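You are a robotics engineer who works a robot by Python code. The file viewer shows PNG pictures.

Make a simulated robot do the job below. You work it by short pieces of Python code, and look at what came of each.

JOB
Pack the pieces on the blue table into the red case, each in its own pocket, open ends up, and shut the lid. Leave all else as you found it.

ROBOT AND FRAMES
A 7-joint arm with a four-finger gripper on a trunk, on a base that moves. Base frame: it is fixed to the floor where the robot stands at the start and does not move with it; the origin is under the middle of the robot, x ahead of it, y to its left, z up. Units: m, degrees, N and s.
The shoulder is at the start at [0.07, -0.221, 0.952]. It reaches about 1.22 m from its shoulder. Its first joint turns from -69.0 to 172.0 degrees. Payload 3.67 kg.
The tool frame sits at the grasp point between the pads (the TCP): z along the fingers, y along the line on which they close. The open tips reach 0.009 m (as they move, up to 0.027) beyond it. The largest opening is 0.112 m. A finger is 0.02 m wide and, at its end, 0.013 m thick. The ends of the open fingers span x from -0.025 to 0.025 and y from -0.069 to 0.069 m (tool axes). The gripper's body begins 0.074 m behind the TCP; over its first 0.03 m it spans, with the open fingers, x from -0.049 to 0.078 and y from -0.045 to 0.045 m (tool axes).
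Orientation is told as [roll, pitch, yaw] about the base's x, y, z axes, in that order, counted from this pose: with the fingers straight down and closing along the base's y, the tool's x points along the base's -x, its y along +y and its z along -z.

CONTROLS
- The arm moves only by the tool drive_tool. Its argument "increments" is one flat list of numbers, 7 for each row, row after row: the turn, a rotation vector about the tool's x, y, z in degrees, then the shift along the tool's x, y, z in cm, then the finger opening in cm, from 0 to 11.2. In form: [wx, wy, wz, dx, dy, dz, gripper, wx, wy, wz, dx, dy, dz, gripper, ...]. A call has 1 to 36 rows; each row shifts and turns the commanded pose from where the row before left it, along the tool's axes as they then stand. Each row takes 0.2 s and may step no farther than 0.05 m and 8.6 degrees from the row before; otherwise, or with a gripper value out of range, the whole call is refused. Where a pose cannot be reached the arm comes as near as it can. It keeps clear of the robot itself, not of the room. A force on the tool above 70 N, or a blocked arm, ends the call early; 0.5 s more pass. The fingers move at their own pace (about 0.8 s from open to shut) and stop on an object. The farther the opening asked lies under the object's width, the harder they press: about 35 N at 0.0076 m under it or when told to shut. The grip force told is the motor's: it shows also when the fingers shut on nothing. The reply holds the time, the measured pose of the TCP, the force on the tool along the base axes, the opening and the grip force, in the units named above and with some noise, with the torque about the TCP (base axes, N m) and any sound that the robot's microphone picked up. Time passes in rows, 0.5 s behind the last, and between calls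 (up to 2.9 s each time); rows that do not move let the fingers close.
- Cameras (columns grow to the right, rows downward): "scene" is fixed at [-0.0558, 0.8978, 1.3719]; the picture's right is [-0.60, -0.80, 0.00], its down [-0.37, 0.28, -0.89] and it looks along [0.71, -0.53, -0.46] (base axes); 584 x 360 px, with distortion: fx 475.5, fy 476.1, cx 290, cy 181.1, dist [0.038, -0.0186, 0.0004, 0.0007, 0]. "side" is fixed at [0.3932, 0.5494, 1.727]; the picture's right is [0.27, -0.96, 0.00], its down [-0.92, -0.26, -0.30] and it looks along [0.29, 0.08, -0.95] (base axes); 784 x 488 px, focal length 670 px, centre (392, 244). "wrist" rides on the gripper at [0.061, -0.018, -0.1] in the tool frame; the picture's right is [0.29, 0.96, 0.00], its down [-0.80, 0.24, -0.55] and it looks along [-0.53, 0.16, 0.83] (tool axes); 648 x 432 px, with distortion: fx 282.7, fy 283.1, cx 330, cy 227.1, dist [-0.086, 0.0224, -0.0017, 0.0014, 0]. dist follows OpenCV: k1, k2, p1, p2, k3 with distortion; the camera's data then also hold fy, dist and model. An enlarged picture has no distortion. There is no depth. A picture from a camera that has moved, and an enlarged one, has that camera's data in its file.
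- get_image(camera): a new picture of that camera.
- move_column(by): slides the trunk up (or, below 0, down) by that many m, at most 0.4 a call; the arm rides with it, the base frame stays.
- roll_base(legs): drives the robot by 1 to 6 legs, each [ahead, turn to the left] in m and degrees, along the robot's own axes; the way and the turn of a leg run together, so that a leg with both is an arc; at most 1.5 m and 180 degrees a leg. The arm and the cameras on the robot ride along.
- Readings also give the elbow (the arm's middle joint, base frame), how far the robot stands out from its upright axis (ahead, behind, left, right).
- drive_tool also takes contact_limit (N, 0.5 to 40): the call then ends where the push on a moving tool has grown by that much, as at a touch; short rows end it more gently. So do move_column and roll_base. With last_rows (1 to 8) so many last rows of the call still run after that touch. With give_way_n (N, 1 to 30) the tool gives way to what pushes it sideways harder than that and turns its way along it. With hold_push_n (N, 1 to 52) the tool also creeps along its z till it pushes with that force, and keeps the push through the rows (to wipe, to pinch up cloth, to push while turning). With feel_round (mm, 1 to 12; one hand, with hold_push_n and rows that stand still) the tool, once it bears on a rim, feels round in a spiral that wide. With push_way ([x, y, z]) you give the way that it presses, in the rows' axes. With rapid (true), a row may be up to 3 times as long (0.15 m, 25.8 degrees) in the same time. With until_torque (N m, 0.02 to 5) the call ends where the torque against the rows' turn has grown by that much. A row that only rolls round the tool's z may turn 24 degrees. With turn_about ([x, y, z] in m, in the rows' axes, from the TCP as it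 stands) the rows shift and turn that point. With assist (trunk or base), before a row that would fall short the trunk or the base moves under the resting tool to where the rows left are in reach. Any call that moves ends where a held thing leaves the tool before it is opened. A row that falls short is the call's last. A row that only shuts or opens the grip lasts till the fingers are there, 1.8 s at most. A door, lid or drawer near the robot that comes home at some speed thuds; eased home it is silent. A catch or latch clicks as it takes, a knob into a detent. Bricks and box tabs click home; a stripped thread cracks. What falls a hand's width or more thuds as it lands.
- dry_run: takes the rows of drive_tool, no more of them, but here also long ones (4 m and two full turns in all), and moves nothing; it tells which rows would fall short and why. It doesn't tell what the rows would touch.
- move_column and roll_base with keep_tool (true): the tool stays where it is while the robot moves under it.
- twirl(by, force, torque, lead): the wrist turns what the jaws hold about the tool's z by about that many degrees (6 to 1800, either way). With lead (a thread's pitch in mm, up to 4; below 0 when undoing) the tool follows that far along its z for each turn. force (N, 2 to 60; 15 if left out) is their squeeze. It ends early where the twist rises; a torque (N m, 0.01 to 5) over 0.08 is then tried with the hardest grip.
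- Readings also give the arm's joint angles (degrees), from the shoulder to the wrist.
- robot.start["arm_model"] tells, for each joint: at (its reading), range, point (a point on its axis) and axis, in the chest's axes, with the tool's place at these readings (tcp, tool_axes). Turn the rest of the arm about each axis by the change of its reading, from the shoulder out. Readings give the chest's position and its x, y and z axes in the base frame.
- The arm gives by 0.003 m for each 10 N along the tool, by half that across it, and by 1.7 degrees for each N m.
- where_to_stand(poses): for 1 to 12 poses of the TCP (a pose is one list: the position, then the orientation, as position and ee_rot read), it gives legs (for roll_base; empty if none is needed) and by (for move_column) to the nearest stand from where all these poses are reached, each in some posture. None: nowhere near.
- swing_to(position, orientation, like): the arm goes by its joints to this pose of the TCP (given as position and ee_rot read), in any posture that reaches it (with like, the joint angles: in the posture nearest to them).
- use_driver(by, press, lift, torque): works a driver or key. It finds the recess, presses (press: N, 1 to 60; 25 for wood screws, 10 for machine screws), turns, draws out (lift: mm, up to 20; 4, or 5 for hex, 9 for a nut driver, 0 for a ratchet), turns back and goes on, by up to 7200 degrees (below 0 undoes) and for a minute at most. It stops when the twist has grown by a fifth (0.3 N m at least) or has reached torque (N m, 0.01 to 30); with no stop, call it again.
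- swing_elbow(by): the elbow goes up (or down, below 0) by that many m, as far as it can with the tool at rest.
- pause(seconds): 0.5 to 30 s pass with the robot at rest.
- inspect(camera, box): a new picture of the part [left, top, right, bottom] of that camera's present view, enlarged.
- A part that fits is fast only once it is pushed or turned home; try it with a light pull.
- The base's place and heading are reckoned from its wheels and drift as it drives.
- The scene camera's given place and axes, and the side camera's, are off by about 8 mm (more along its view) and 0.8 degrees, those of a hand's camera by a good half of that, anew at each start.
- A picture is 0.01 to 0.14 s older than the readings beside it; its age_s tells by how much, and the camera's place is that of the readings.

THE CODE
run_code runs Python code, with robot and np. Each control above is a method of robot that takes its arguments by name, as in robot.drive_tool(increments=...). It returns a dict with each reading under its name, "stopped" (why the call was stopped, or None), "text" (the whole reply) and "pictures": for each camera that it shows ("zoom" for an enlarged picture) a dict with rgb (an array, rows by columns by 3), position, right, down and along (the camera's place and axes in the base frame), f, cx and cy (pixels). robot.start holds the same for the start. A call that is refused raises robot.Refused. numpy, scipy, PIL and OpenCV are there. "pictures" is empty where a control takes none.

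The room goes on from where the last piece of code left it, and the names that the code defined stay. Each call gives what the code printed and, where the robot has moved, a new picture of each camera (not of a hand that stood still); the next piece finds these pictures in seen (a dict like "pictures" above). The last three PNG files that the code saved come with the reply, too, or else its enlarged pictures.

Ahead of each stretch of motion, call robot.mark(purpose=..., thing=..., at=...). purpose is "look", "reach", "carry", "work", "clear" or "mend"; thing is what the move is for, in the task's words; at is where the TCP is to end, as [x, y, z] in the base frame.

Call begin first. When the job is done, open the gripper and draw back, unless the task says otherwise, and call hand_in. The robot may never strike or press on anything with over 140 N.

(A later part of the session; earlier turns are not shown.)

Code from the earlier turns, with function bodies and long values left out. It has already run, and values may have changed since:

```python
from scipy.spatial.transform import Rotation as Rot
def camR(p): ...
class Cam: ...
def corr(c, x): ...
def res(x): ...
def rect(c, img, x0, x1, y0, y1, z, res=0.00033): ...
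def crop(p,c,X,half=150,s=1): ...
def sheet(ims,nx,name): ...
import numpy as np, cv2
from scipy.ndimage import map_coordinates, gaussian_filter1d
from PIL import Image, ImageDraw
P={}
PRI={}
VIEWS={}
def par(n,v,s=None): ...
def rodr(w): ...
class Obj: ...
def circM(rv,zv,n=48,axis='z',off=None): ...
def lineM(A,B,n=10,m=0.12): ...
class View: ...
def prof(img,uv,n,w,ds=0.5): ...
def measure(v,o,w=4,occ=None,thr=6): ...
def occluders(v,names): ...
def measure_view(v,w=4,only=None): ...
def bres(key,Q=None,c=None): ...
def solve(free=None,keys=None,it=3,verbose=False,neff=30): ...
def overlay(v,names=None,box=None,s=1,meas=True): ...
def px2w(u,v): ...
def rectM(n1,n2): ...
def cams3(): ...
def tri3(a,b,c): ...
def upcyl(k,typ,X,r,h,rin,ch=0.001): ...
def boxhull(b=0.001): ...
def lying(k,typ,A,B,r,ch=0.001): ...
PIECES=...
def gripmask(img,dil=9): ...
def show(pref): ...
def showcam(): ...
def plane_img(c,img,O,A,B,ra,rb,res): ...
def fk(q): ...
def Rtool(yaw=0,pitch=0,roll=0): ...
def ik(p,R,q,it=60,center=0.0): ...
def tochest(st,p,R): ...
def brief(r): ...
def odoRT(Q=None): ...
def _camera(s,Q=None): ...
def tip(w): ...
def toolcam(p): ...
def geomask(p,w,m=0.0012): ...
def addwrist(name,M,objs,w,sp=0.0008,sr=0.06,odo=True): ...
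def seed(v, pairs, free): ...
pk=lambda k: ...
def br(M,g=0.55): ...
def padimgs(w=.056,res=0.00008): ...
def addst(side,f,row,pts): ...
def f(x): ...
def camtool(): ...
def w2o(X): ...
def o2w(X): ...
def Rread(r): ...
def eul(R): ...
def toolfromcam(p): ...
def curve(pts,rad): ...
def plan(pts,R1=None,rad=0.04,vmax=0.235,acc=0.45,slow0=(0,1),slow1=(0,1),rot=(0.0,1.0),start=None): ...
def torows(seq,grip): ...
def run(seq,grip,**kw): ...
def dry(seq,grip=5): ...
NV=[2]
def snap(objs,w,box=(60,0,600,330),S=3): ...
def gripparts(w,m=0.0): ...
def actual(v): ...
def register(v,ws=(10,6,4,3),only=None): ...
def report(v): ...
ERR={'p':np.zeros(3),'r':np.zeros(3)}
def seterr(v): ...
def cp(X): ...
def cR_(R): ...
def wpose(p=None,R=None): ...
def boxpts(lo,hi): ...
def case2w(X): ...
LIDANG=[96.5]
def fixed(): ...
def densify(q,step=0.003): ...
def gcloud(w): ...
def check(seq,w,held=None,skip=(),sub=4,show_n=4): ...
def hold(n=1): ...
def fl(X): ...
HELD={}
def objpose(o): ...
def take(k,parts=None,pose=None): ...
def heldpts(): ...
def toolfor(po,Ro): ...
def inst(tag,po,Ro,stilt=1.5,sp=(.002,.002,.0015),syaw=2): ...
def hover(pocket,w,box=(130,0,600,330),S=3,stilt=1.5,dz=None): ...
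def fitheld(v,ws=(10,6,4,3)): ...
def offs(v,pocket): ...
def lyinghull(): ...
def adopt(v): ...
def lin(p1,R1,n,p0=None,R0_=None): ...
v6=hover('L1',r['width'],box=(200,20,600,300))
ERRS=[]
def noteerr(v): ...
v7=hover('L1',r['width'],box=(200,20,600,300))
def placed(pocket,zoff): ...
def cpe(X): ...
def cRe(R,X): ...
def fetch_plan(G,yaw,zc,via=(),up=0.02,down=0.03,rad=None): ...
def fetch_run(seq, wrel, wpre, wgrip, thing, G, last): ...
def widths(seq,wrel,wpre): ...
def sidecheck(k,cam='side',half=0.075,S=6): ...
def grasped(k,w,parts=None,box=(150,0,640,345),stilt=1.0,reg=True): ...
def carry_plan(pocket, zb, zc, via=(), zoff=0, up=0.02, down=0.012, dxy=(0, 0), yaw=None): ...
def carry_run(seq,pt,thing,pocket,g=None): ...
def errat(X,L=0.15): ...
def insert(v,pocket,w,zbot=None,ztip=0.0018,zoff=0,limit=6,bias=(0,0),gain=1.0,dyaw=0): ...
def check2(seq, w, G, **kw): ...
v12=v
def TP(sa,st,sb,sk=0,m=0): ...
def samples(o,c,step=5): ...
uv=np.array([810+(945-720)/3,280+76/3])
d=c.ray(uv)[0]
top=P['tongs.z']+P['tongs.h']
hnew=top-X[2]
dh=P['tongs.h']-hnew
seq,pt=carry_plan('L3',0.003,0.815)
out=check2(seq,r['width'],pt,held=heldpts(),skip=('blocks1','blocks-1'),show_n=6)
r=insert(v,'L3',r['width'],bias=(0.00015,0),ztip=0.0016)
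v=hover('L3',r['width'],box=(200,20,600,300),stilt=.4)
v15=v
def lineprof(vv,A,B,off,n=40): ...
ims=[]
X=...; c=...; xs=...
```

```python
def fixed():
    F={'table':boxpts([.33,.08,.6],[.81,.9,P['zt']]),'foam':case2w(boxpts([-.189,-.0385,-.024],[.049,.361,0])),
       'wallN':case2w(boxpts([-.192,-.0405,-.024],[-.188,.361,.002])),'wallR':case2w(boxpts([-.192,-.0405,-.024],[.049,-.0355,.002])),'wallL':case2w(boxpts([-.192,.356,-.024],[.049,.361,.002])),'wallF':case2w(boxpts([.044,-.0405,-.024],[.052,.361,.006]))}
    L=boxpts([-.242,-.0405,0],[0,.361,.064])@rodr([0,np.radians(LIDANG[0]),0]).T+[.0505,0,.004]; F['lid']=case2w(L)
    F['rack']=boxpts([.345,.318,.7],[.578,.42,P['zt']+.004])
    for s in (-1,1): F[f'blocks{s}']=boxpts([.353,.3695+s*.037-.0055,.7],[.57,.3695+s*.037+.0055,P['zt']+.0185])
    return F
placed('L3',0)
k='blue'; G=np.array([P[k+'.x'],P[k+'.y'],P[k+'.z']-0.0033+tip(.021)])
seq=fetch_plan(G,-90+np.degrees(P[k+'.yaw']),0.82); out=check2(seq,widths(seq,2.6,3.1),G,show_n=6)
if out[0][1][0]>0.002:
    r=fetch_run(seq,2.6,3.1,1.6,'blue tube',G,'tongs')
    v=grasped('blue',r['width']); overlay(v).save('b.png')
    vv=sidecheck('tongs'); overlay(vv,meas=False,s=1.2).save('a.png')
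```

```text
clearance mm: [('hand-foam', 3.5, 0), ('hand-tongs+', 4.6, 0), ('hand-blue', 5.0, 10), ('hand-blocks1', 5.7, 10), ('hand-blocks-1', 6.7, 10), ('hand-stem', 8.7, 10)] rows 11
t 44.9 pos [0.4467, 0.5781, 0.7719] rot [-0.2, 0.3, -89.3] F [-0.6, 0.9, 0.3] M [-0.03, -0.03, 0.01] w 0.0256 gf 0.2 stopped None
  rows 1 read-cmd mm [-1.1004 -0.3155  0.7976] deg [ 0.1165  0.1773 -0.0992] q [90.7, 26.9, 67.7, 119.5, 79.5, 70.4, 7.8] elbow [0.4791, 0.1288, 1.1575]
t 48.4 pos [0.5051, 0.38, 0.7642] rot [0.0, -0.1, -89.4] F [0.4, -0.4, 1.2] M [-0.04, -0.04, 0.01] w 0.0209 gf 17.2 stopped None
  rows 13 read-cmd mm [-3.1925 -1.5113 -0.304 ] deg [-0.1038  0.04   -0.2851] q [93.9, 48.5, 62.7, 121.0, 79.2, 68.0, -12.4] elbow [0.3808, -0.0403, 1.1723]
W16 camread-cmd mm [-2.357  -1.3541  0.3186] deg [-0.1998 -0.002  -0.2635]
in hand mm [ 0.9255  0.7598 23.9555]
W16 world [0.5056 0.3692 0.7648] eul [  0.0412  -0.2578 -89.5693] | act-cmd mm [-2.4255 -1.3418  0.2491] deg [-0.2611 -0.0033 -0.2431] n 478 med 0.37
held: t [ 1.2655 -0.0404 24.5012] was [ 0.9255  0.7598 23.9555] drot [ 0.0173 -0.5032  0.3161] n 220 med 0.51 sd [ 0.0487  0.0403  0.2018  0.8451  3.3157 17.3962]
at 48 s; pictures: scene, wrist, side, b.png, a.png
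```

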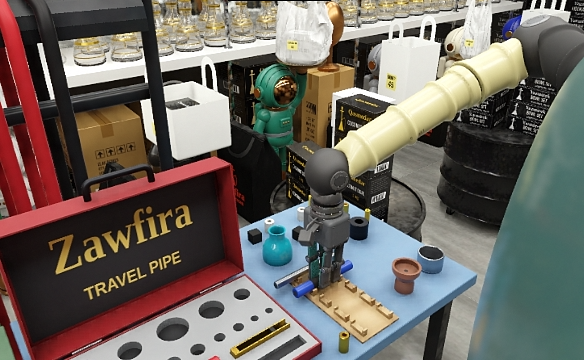

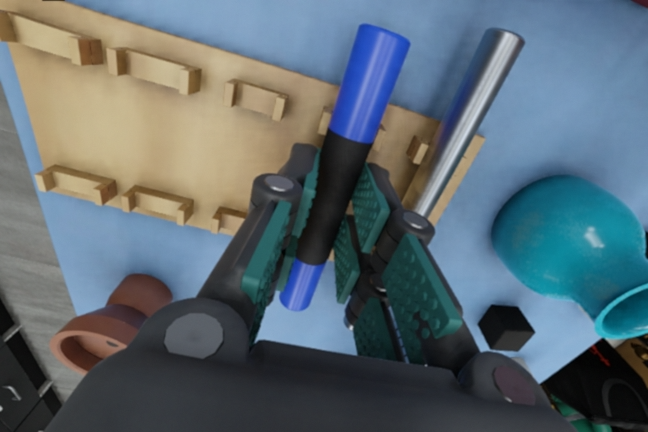

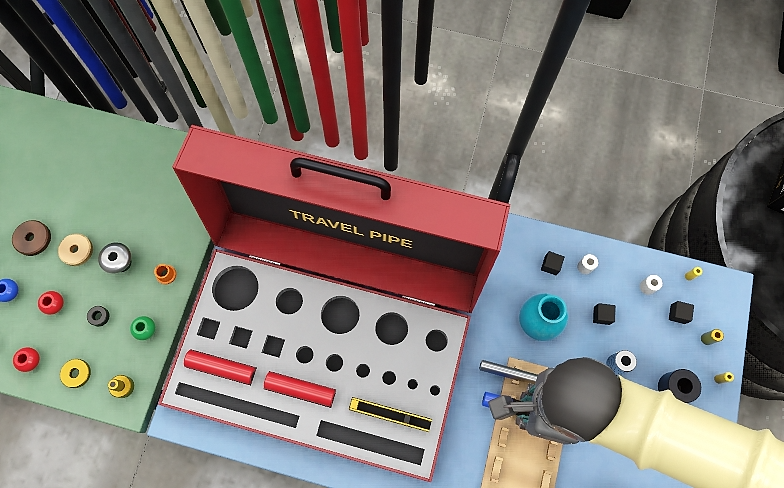

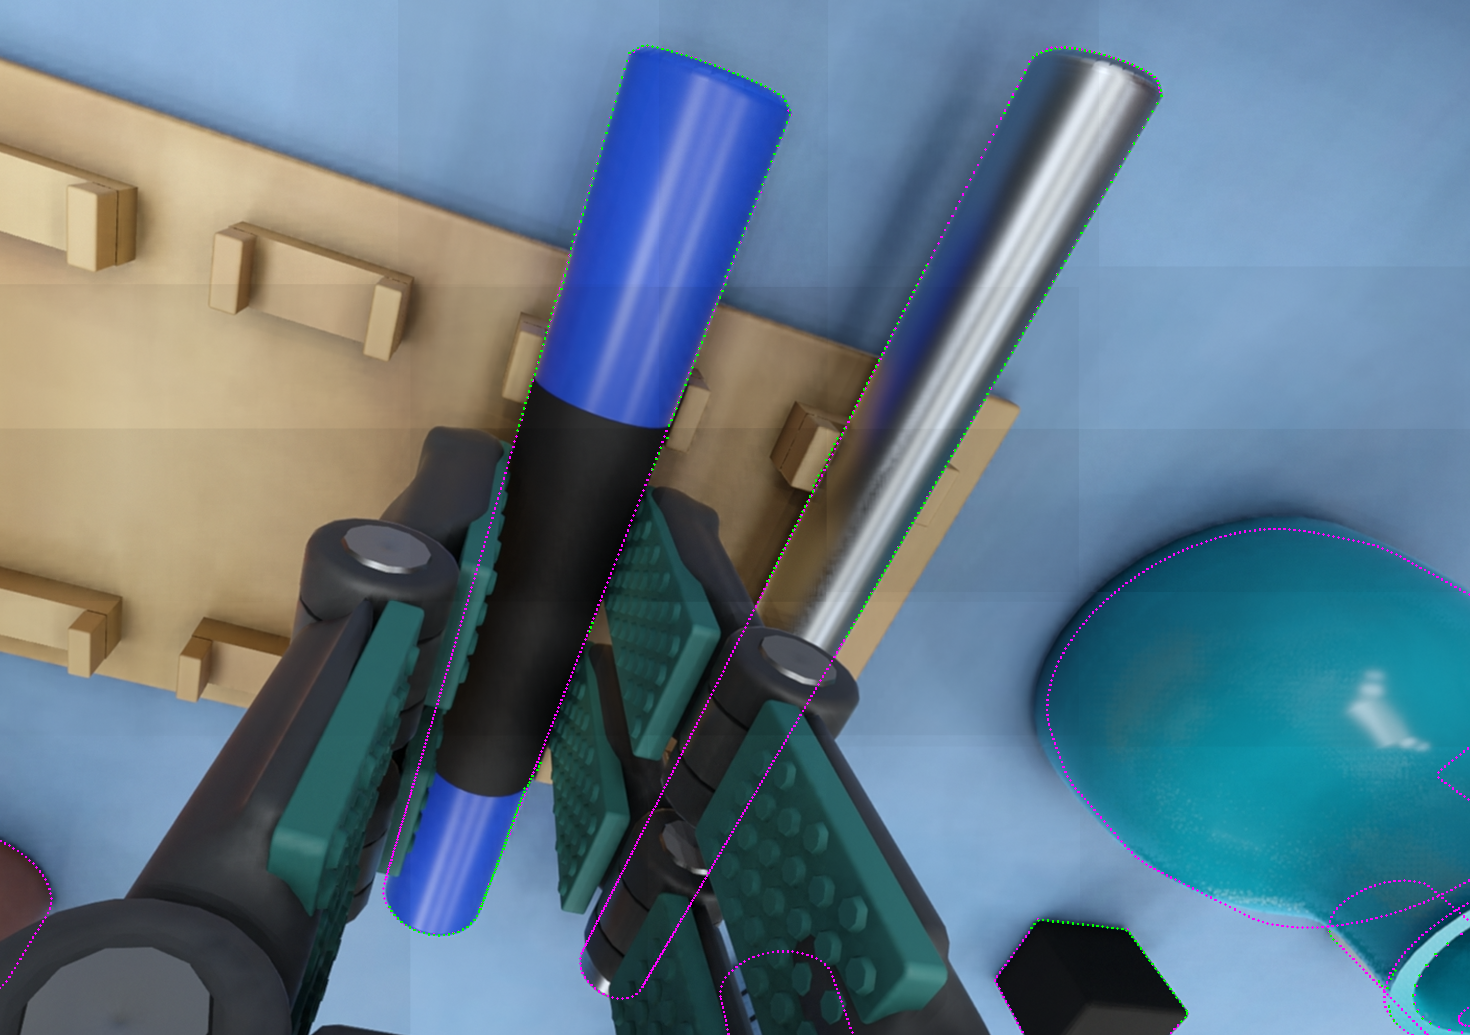

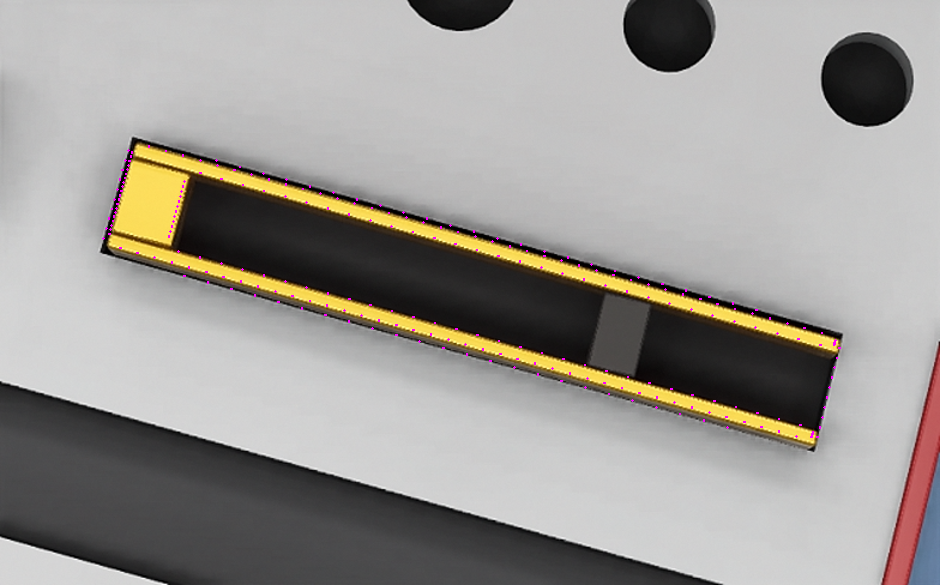

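```python
seq,pt=carry_plan('L5',0.003,0.812,zoff=P['blue.r']); out=check2(seq,r['width'],pt,held=heldpts(),skip=('blocks1','blocks-1'),show_n=6)
if out[0][1][0]>0.002:
    r=carry_run(seq,pt,'blue tube to its pocket','L5')
    v=hover('L5',r['width'],stilt=1); offs(v,'L5'); overlay(v).save('a.png')
```

```text
clearance mm: [('held-foam', 2.4, 10), ('held-rack', 8.7, 0), ('hand-wallN', 9.4, 10), ('hand-foam', 11.4, 10), ('hand-tongs+', 12.2, 10), ('held-table', 12.6, 0)] rows 11
t 51.1 pos [0.4026, 0.5945, 0.7819] rot [0.2, 0.0, -88.8] F [0.0, 0.2, -0.8] M [0.0, -0.02, 0.02] w 0.0209 gf 16.8 stopped None
  rows 11 read-cmd mm [-1.235   0.4053  1.0472] deg [-0.0744 -0.146   0.1252] q [90.8, 24.2, 67.4, 123.3, 77.8, 71.2, 14.1] elbow [0.4833, 0.1504, 1.1652]
W18 camread-cmd mm [-2.3021 -0.3501  0.1276] deg [-0.2752 -0.1573  0.1165]
W18 world [0.4026 0.5837 0.7813] eul [  0.1854  -0.1409 -89.0616] | act-cmd mm [-1.7205  0.2141  0.4552] deg [-0.2157 -0.1341  0.0751] n 441 med 0.13
held: t [ 1.225  -0.1273 24.27  ] was [ 1.2655 -0.0404 24.5012] drot [ 0.0492  0.2335 -0.1024] n 224 med 0.23 sd [ 0.0454  0.0391  0.1854  0.7863  3.0325 17.3949]
piece-pocket mm [-0.8437  0.7663 14.5325] eul [-0.1525 -0.0781  0.8565] case yaw 0.5294198038546983
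at 51 s; pictures: scene, wrist, side, a.png
```

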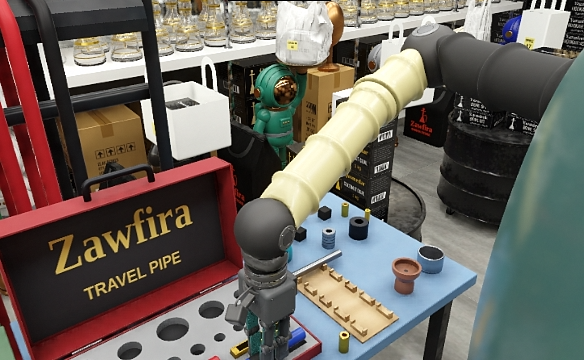

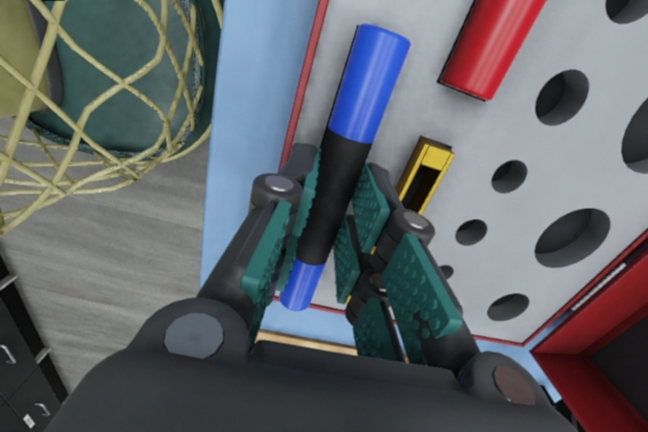

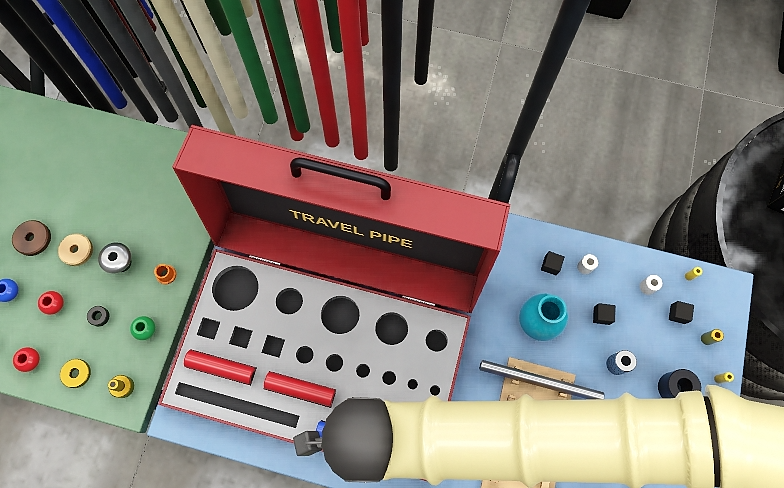

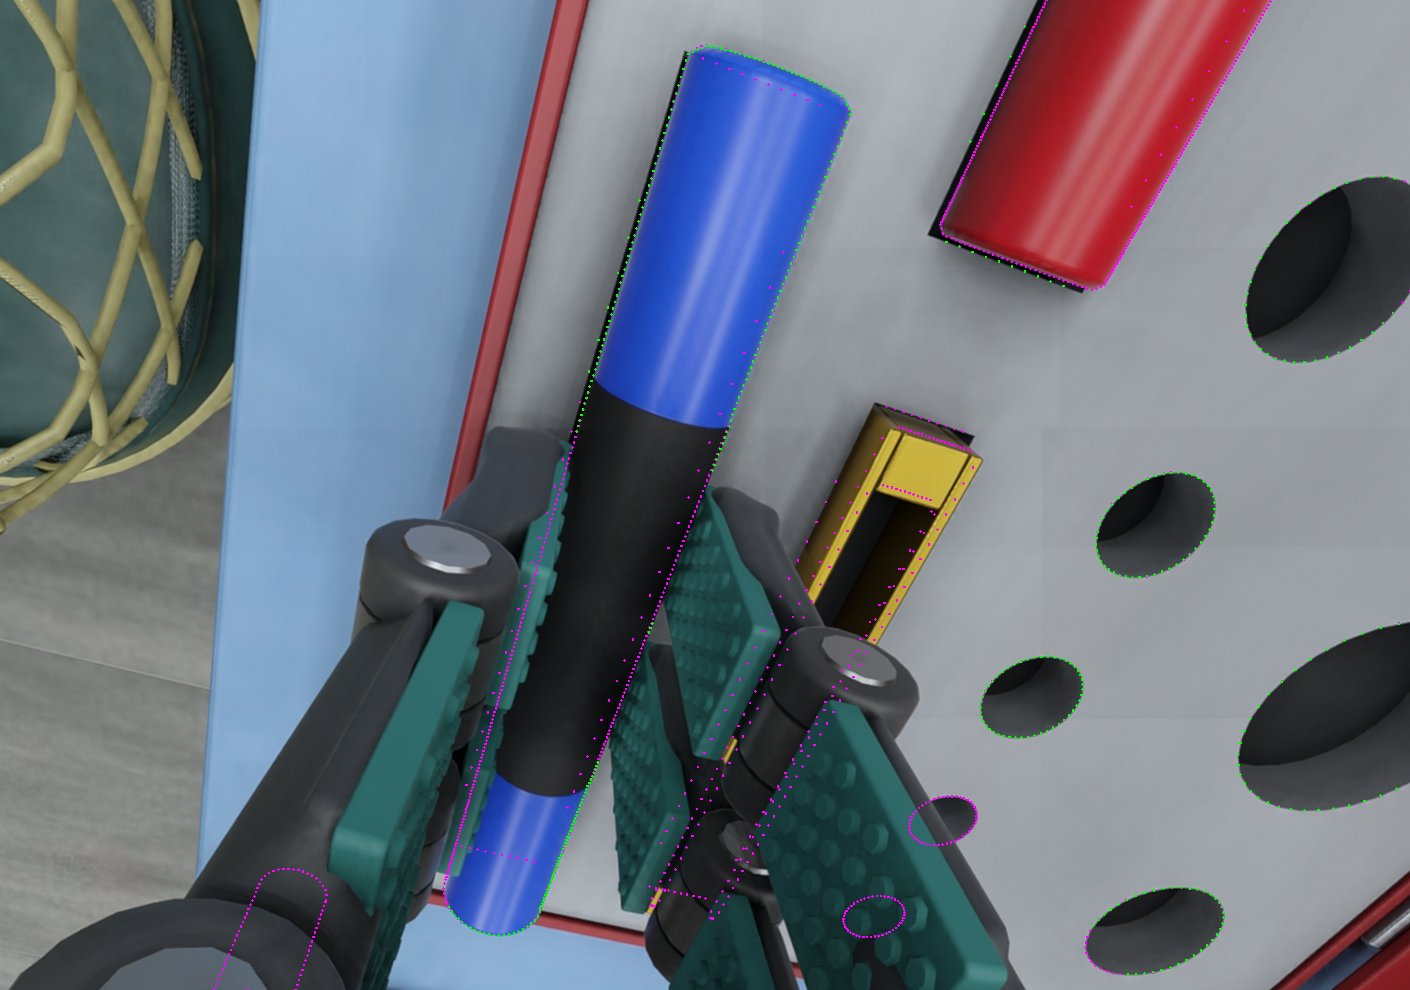

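```python
r=insert(v,'L5',r['width'],zoff=P['blue.r'],bias=(0.00025,0),ztip=0.0022,dyaw=-0.35)
v=hover('L5',r['width'],box=(200,0,600,320),stilt=1); offs(v,'L5'); overlay(v).save('a.png')
```

```text
gap 4.04 shift [ 1.0817 -0.7346] dz -10.13 bottom ends at -6.09
t 52.2 pos [0.4035, 0.5939, 0.7709] rot [0.2, 0.1, -89.3] F [-1.0, 1.5, -0.7] M [0.02, 0.02, 0.0] w 0.0209 gf 17.2 stopped None
  rows 3 read-cmd mm [-1.4167  0.5399  0.1744] deg [ 0.0245 -0.1442 -0.0249] q [90.2, 24.3, 66.8, 122.9, 76.8, 70.6, 14.4] elbow [0.485, 0.1486, 1.1614]
W19 camread-cmd mm [-1.6584 -0.2917  1.2656] deg [-0.0026 -0.1603  0.0126]
W19 world [0.4038 0.5819 0.7713] eul [  0.2234  -0.0094 -89.4832] | act-cmd mm [-1.6523 -0.8007  0.6234] deg [-0.0845 -0.169   0.0033] n 412 med 0.17
held: t [ 1.291  -0.1607 24.3104] was [ 1.225  -0.1273 24.27  ] drot [ 0.0304 -0.1164  0.0451] n 223 med 0.21 sd [ 0.0464  0.0398  0.1857  0.806   3.0517 17.4002]
piece-pocket mm [ 0.2901 -0.8654  4.5356] eul [-0.1372 -0.0858  0.3894] case yaw 0.5294198038546983
at 52 s; pictures: scene, wrist, side, a.png
```

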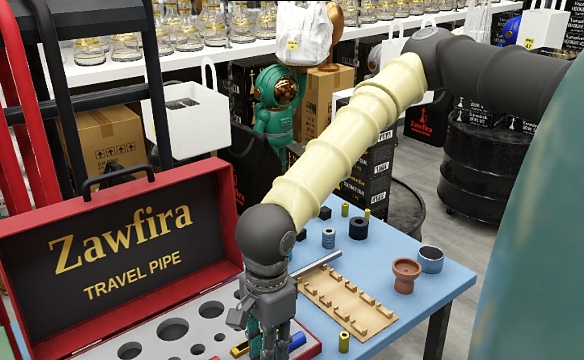

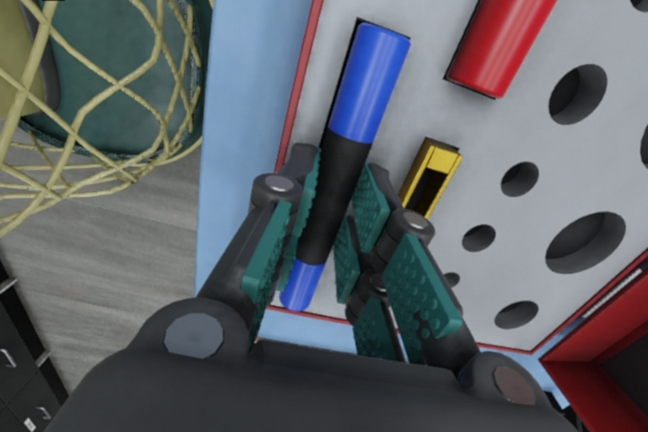

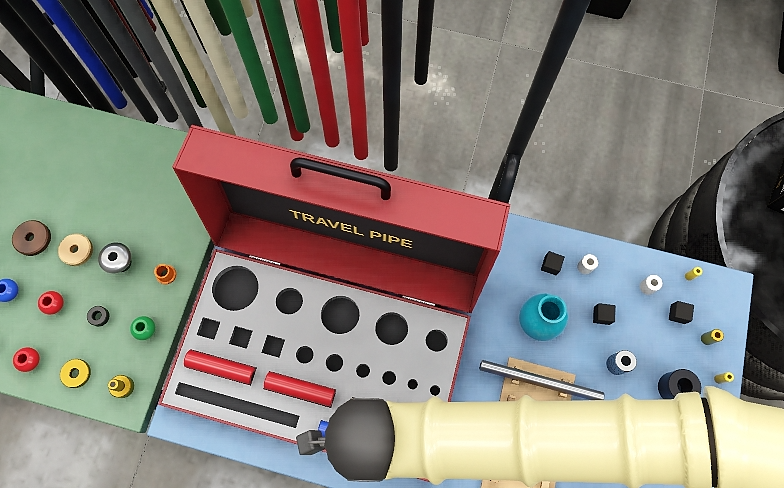

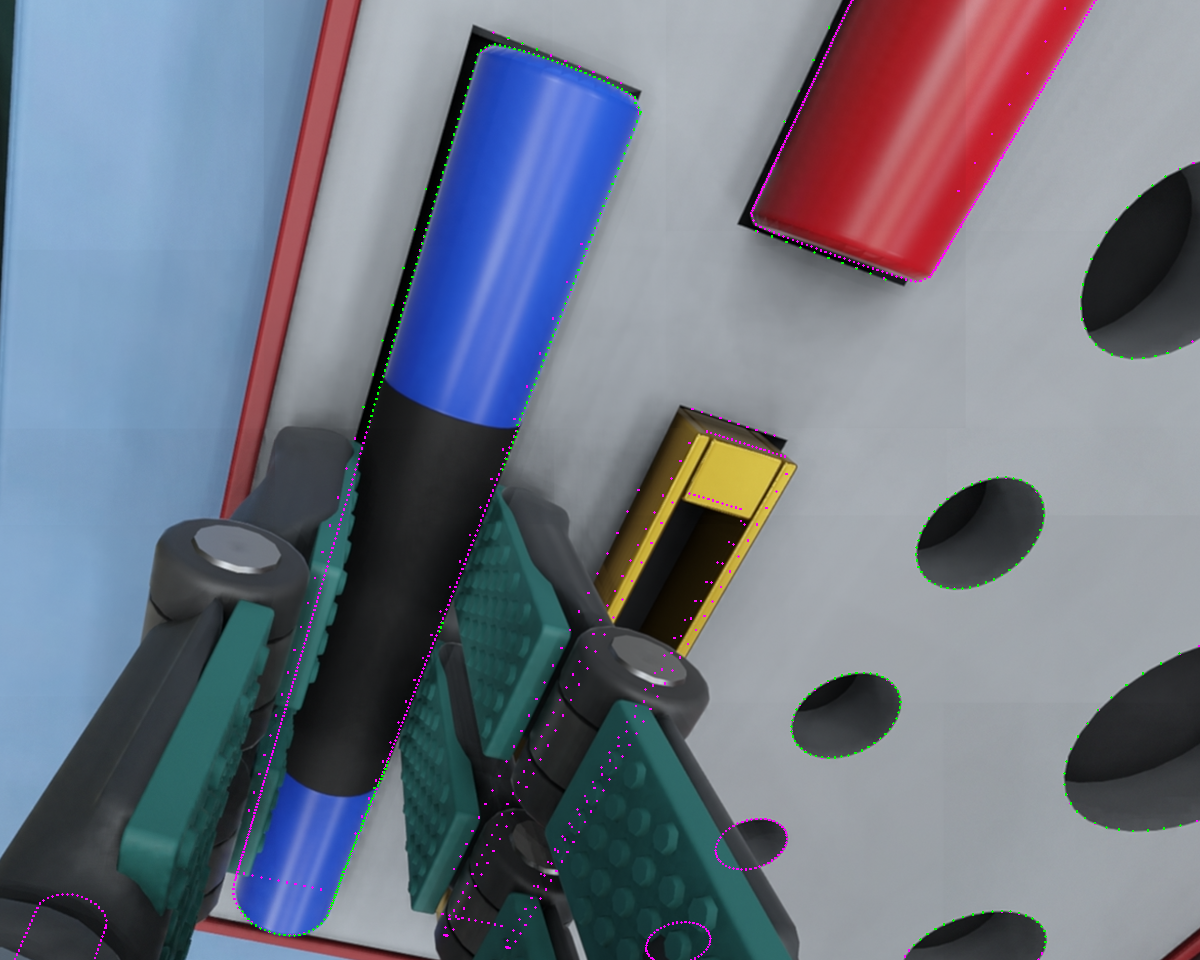

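```python
adopt(v); noteerr(v); v19=v; POST=[v6,v7,VIEWS['W11'],v15,v19]
def verr(vv):
    p,R=actual(vv); return np.r_[w2o(p)-vv.cmd[0],Rot.from_matrix(odoRT()[0].T@R@vv.cmd[1].T).as_rotvec()],p
def errat(X,L=0.13):
    A=[];W=[]
    for vv in ERRS:
        e,p=verr(vv); A.append(e); W.append(1/(1+(np.linalg.norm(p-X)/L)**4))
    A=np.array(A); return np.average(A[:,:3],axis=0,weights=W),np.average(A[:,3:],axis=0,weights=np.array(W)+.3)
placed('L5',P['blue.r'])
ix,C=solve(it=2); seterr(v)
k='stem'; G=np.array([P[k+'.x'],P[k+'.y'],P[k+'.z']-0.004+tip(.016)])
print(errat(G))
seq=fetch_plan(G+[0.0004,0,0],-90+np.degrees(P[k+'.yaw']),0.82); out=check2(seq,widths(seq,2.8,2.8),G,show_n=6)
if out[0][1][0]>0.0015:
    r=fetch_run(seq,2.8,2.8,1.0,'steel tube',G,'blue tube')
    v=grasped('stem',r['width'],box=(150,-0,640,345)); overlay(v).save('b.png')
    vv=sidecheck('blue',half=.1); overlay(vv,meas=False,s=1.2).save('a.png')
```

```text
(array([-0.002 , -0.0009, -0.0001]), array([-0.0018,  0.0001, -0.0014]))
clearance mm: [('hand-wallN', 2.0, 0), ('hand-blue+', 3.0, 0), ('hand-foam', 4.0, 0), ('hand-blocks1', 5.4, 11), ('hand-stem', 5.5, 11), ('hand-blocks-1', 7.0, 11)] rows 12
t 52.7 pos [0.4039, 0.5936, 0.7707] rot [0.1, 0.1, -89.4] F [-0.1, -0.1, 1.0] M [-0.01, 0.03, 0.02] w 0.0283 gf 0.1 stopped None
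  rows 1 read-cmd mm [-1.0167  0.2399 -0.0256] deg [ 0.0232 -0.0442 -0.1248] q [90.2, 24.3, 66.8, 122.8, 77.0, 70.7, 14.4] elbow [0.485, 0.1486, 1.1614]
t 56.5 pos [0.5525, 0.3829, 0.7595] rot [-0.1, 0.1, -89.3] F [-1.6, 1.4, 0.7] M [-0.03, 0.02, -0.01] w 0.0158 gf 20.3 stopped None
  rows 14 read-cmd mm [-1.6747  0.5016 -1.0866] deg [-0.0031  0.1083 -0.1463] q [92.1, 46.3, 64.0, 114.1, 81.0, 67.2, -17.2] elbow [0.3941, -0.0272, 1.1729]
W20 camread-cmd mm [-1.8002  0.2432 -1.7864] deg [-0.1475  0.155  -0.1567]
in hand mm [-0.7205 -1.054  19.7442]
W20 world [0.5526 0.371  0.758 ] eul [  0.1045  -0.0471 -89.5606] | act-cmd mm [-1.4184 -0.1233 -2.5781] deg [-0.1475 -0.0981 -0.1953] n 328 med 0.35
held: t [ 0.368  -0.1186 20.8931] was [-0.7205 -1.054  19.7442] drot [ 0.0081 -0.4821  0.2552] n 182 med 0.35 sd [ 0.1196  1.5073  0.5059  1.8856  8.4072 17.4461]
at 57 s; pictures: scene, wrist, side, b.png, a.png
```

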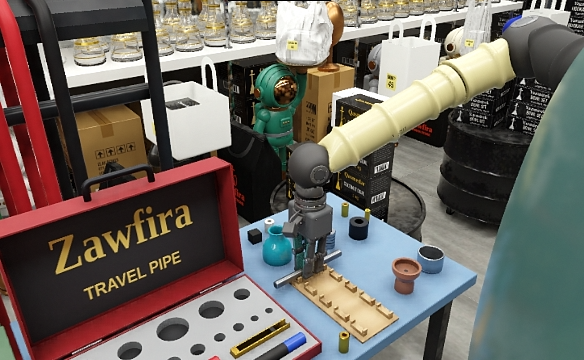

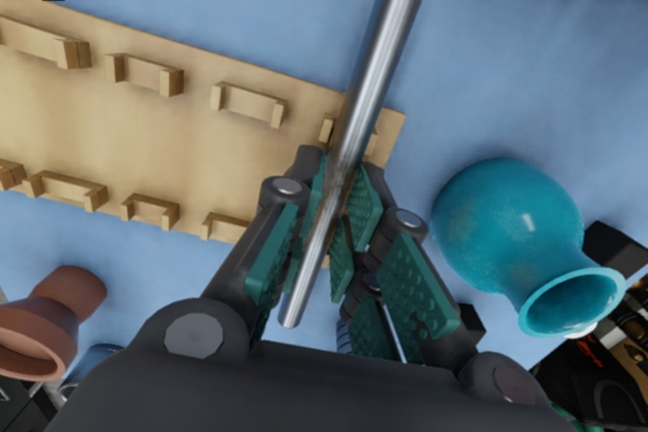

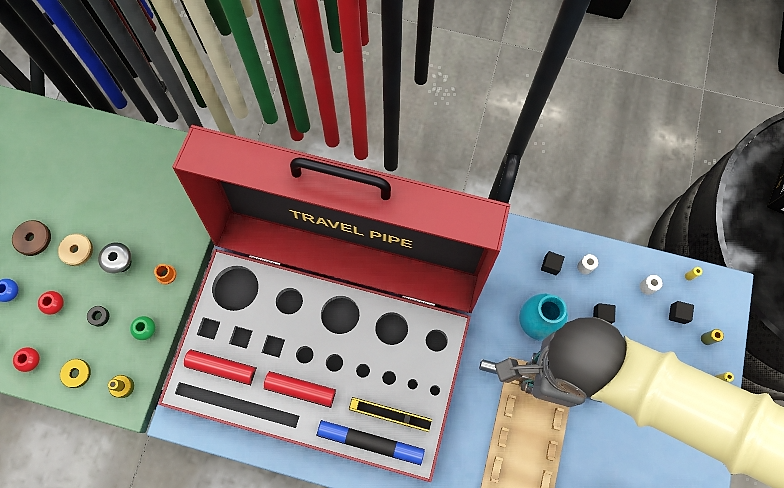

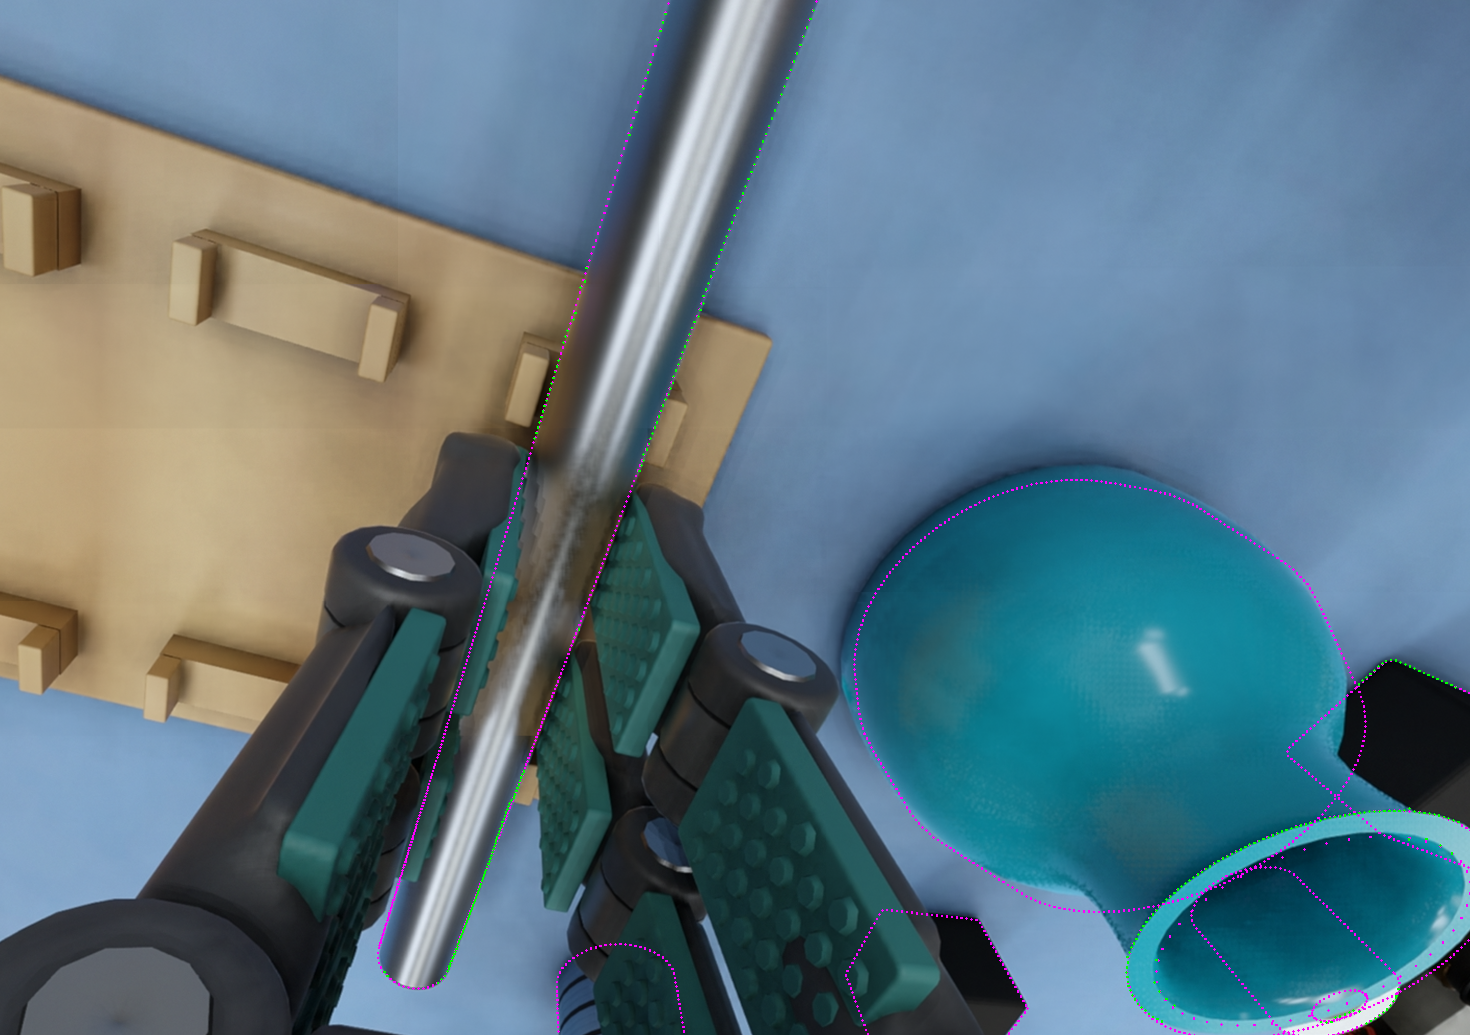

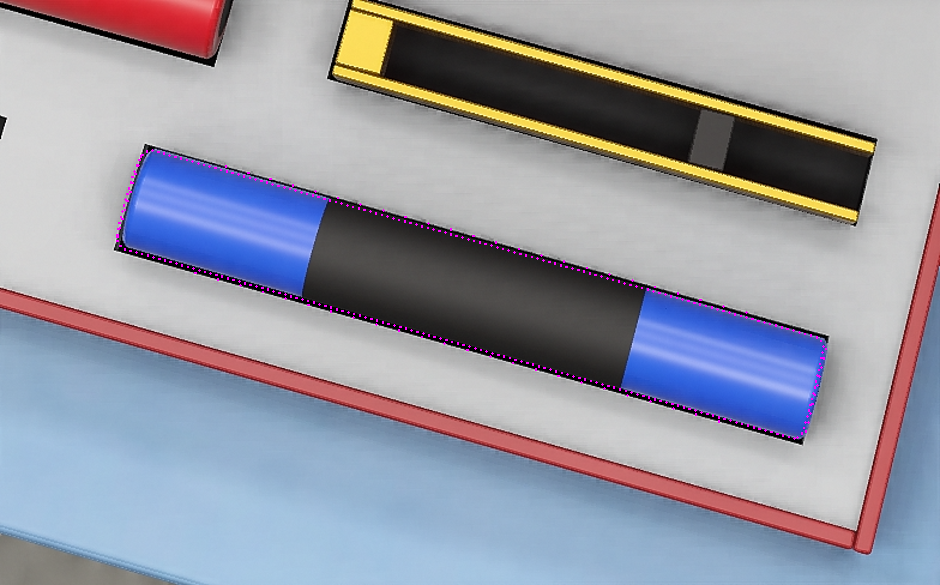

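```python
_gp=gripparts
def gripparts(w,m=0.0):
    parts=_gp(w,m); parts[-1]=np.array([[x,y,z] for x in(-.035,.0305+m) for y in(-.036-m,.036+m) for z in(-.0805+m,-.105)]); return parts
v20=v; ERRS.remove(v20); v20.mask=geomask(v20.p,v20.w); fitheld(v20,(4,3)); HELD['t'],HELD['R']=v20.ht,v20.hR
print(HELD['t']); ERR['p'],ERR['r']=errat(wpose()[0])
seq,pt=carry_plan('L4',0.0035,0.812,zoff=.008,via=[(0.47,0.58)]); out=check2(seq,r['width'],pt,held=heldpts(),skip=('blocks1','blocks-1'),show_n=8)
if out[0][1][0]>0.002:
    r=carry_run(seq,pt,'steel tube to its pocket','L4')
    v=hover('L4',r['width'],box=(130,0,600,345),stilt=1); offs(v,'L4'); overlay(v).save('a.png')
```

```text
W20 world [0.5526 0.371  0.758 ] eul [  0.1045  -0.0471 -89.5606] | act-cmd mm [-1.4184 -0.1233 -2.5781] deg [-0.1475 -0.0981 -0.1953] n 335 med 0.37
held: t [ 0.3384 -0.0975 20.9891] was [ 0.368  -0.1186 20.8931] drot [-0.     -0.0446  0.0079] n 189 med 0.37 sd [ 0.1232  1.4702  0.5203  1.8617  8.3194 17.4426]
[ 0.0003 -0.0001  0.021 ]
clearance mm: [('held-foam', 2.8, 14), ('hand-wallN', 4.3, 14), ('hand-foam', 6.3, 14), ('held-rack', 10.6, 0), ('hand-red2+', 11.0, 14), ('hand-red1+', 11.9, 14), ('hand-rack', 13.8, 0), ('held-wallL', 14.1, 14)] rows 15
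t 59.9 pos [0.3986, 0.7948, 0.7757] rot [0.0, 0.0, -88.8] F [0.1, 0.0, -0.4] M [-0.03, -0.01, -0.02] w 0.0158 gf 20.3 stopped None
  rows 15 read-cmd mm [-2.6862  2.7117  0.5814] deg [-0.122   0.0313  0.1884] q [89.0, 2.4, 71.6, 104.8, 84.1, 72.4, 16.6] elbow [0.5004, 0.3474, 1.1453]
W22 camread-cmd mm [-0.6754  0.9497 -1.2209] deg [-0.1045 -0.0171  0.2384]
W22 world [0.4012 0.782  0.7751] eul [  0.1033   0.0236 -89.0143] | act-cmd mm [-1.4322  0.6166 -0.0084] deg [-0.0965 -0.0715  0.1858] n 399 med 0.14
held: t [ 0.2158 -0.2182 20.7643] was [ 0.3384 -0.0975 20.9891] drot [ 0.0118  0.2563 -0.0412] n 220 med 0.24 sd [ 0.1282  1.4573  0.4933  1.785   8.034  17.4438]
piece-pocket mm [-0.7059  1.4127 11.8253] eul [-0.1994  0.0214  0.8771] case yaw 0.5285216911573508
at 60 s; pictures: scene, wrist, side, a.png
```

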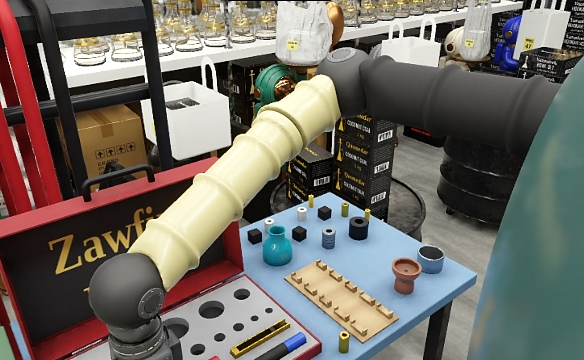

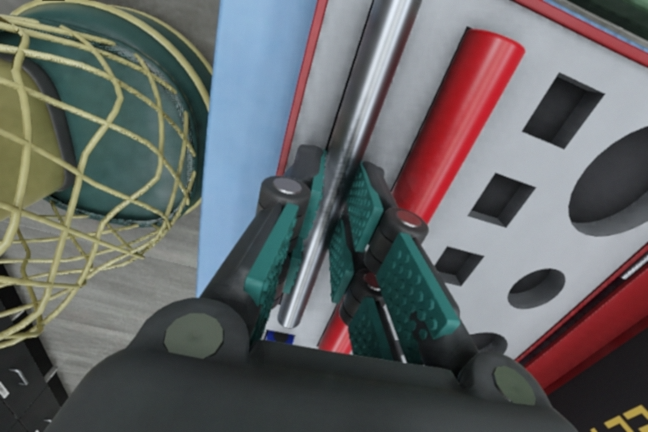

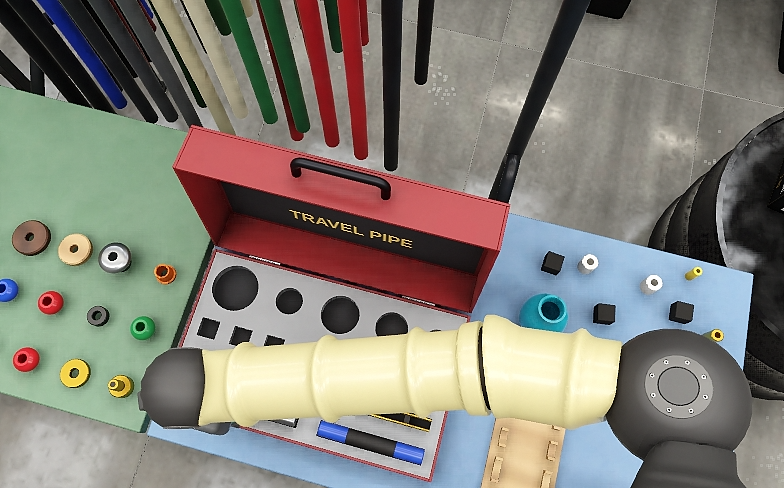

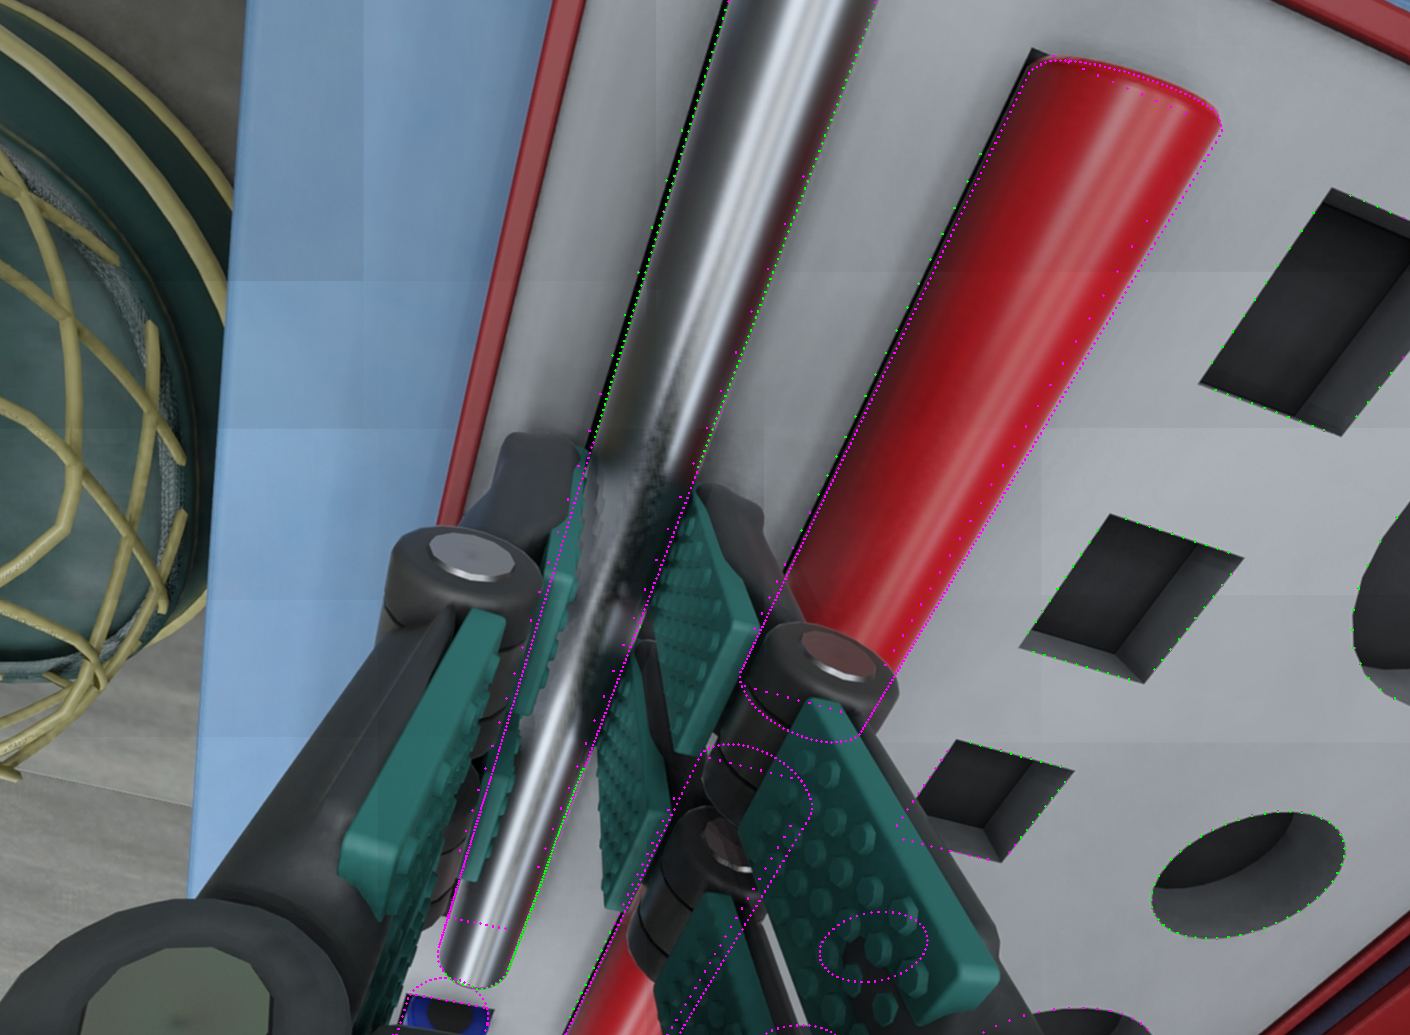

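```python
v22=v
def addfixed(cam,box,objs):
    z=robot.inspect(camera=cam,box=[float(a) for a in box])['pictures']['zoom']; NV[0]+=1
    return View(f'{cam[:2]}{NV[0]}',z,Cam,cam,objs=list(objs))
vs=addfixed('side',[230,380,360.67,461.3],['L4','L5','blue+']+v22.hn)
overlay(vs,meas=False,s=2).save('a.png')
overlay(v22,v22.hn,box=(400,880,560,1020),s=6).save('b.png')
```

```text
at 60 s; pictures: a.png, b.png
```

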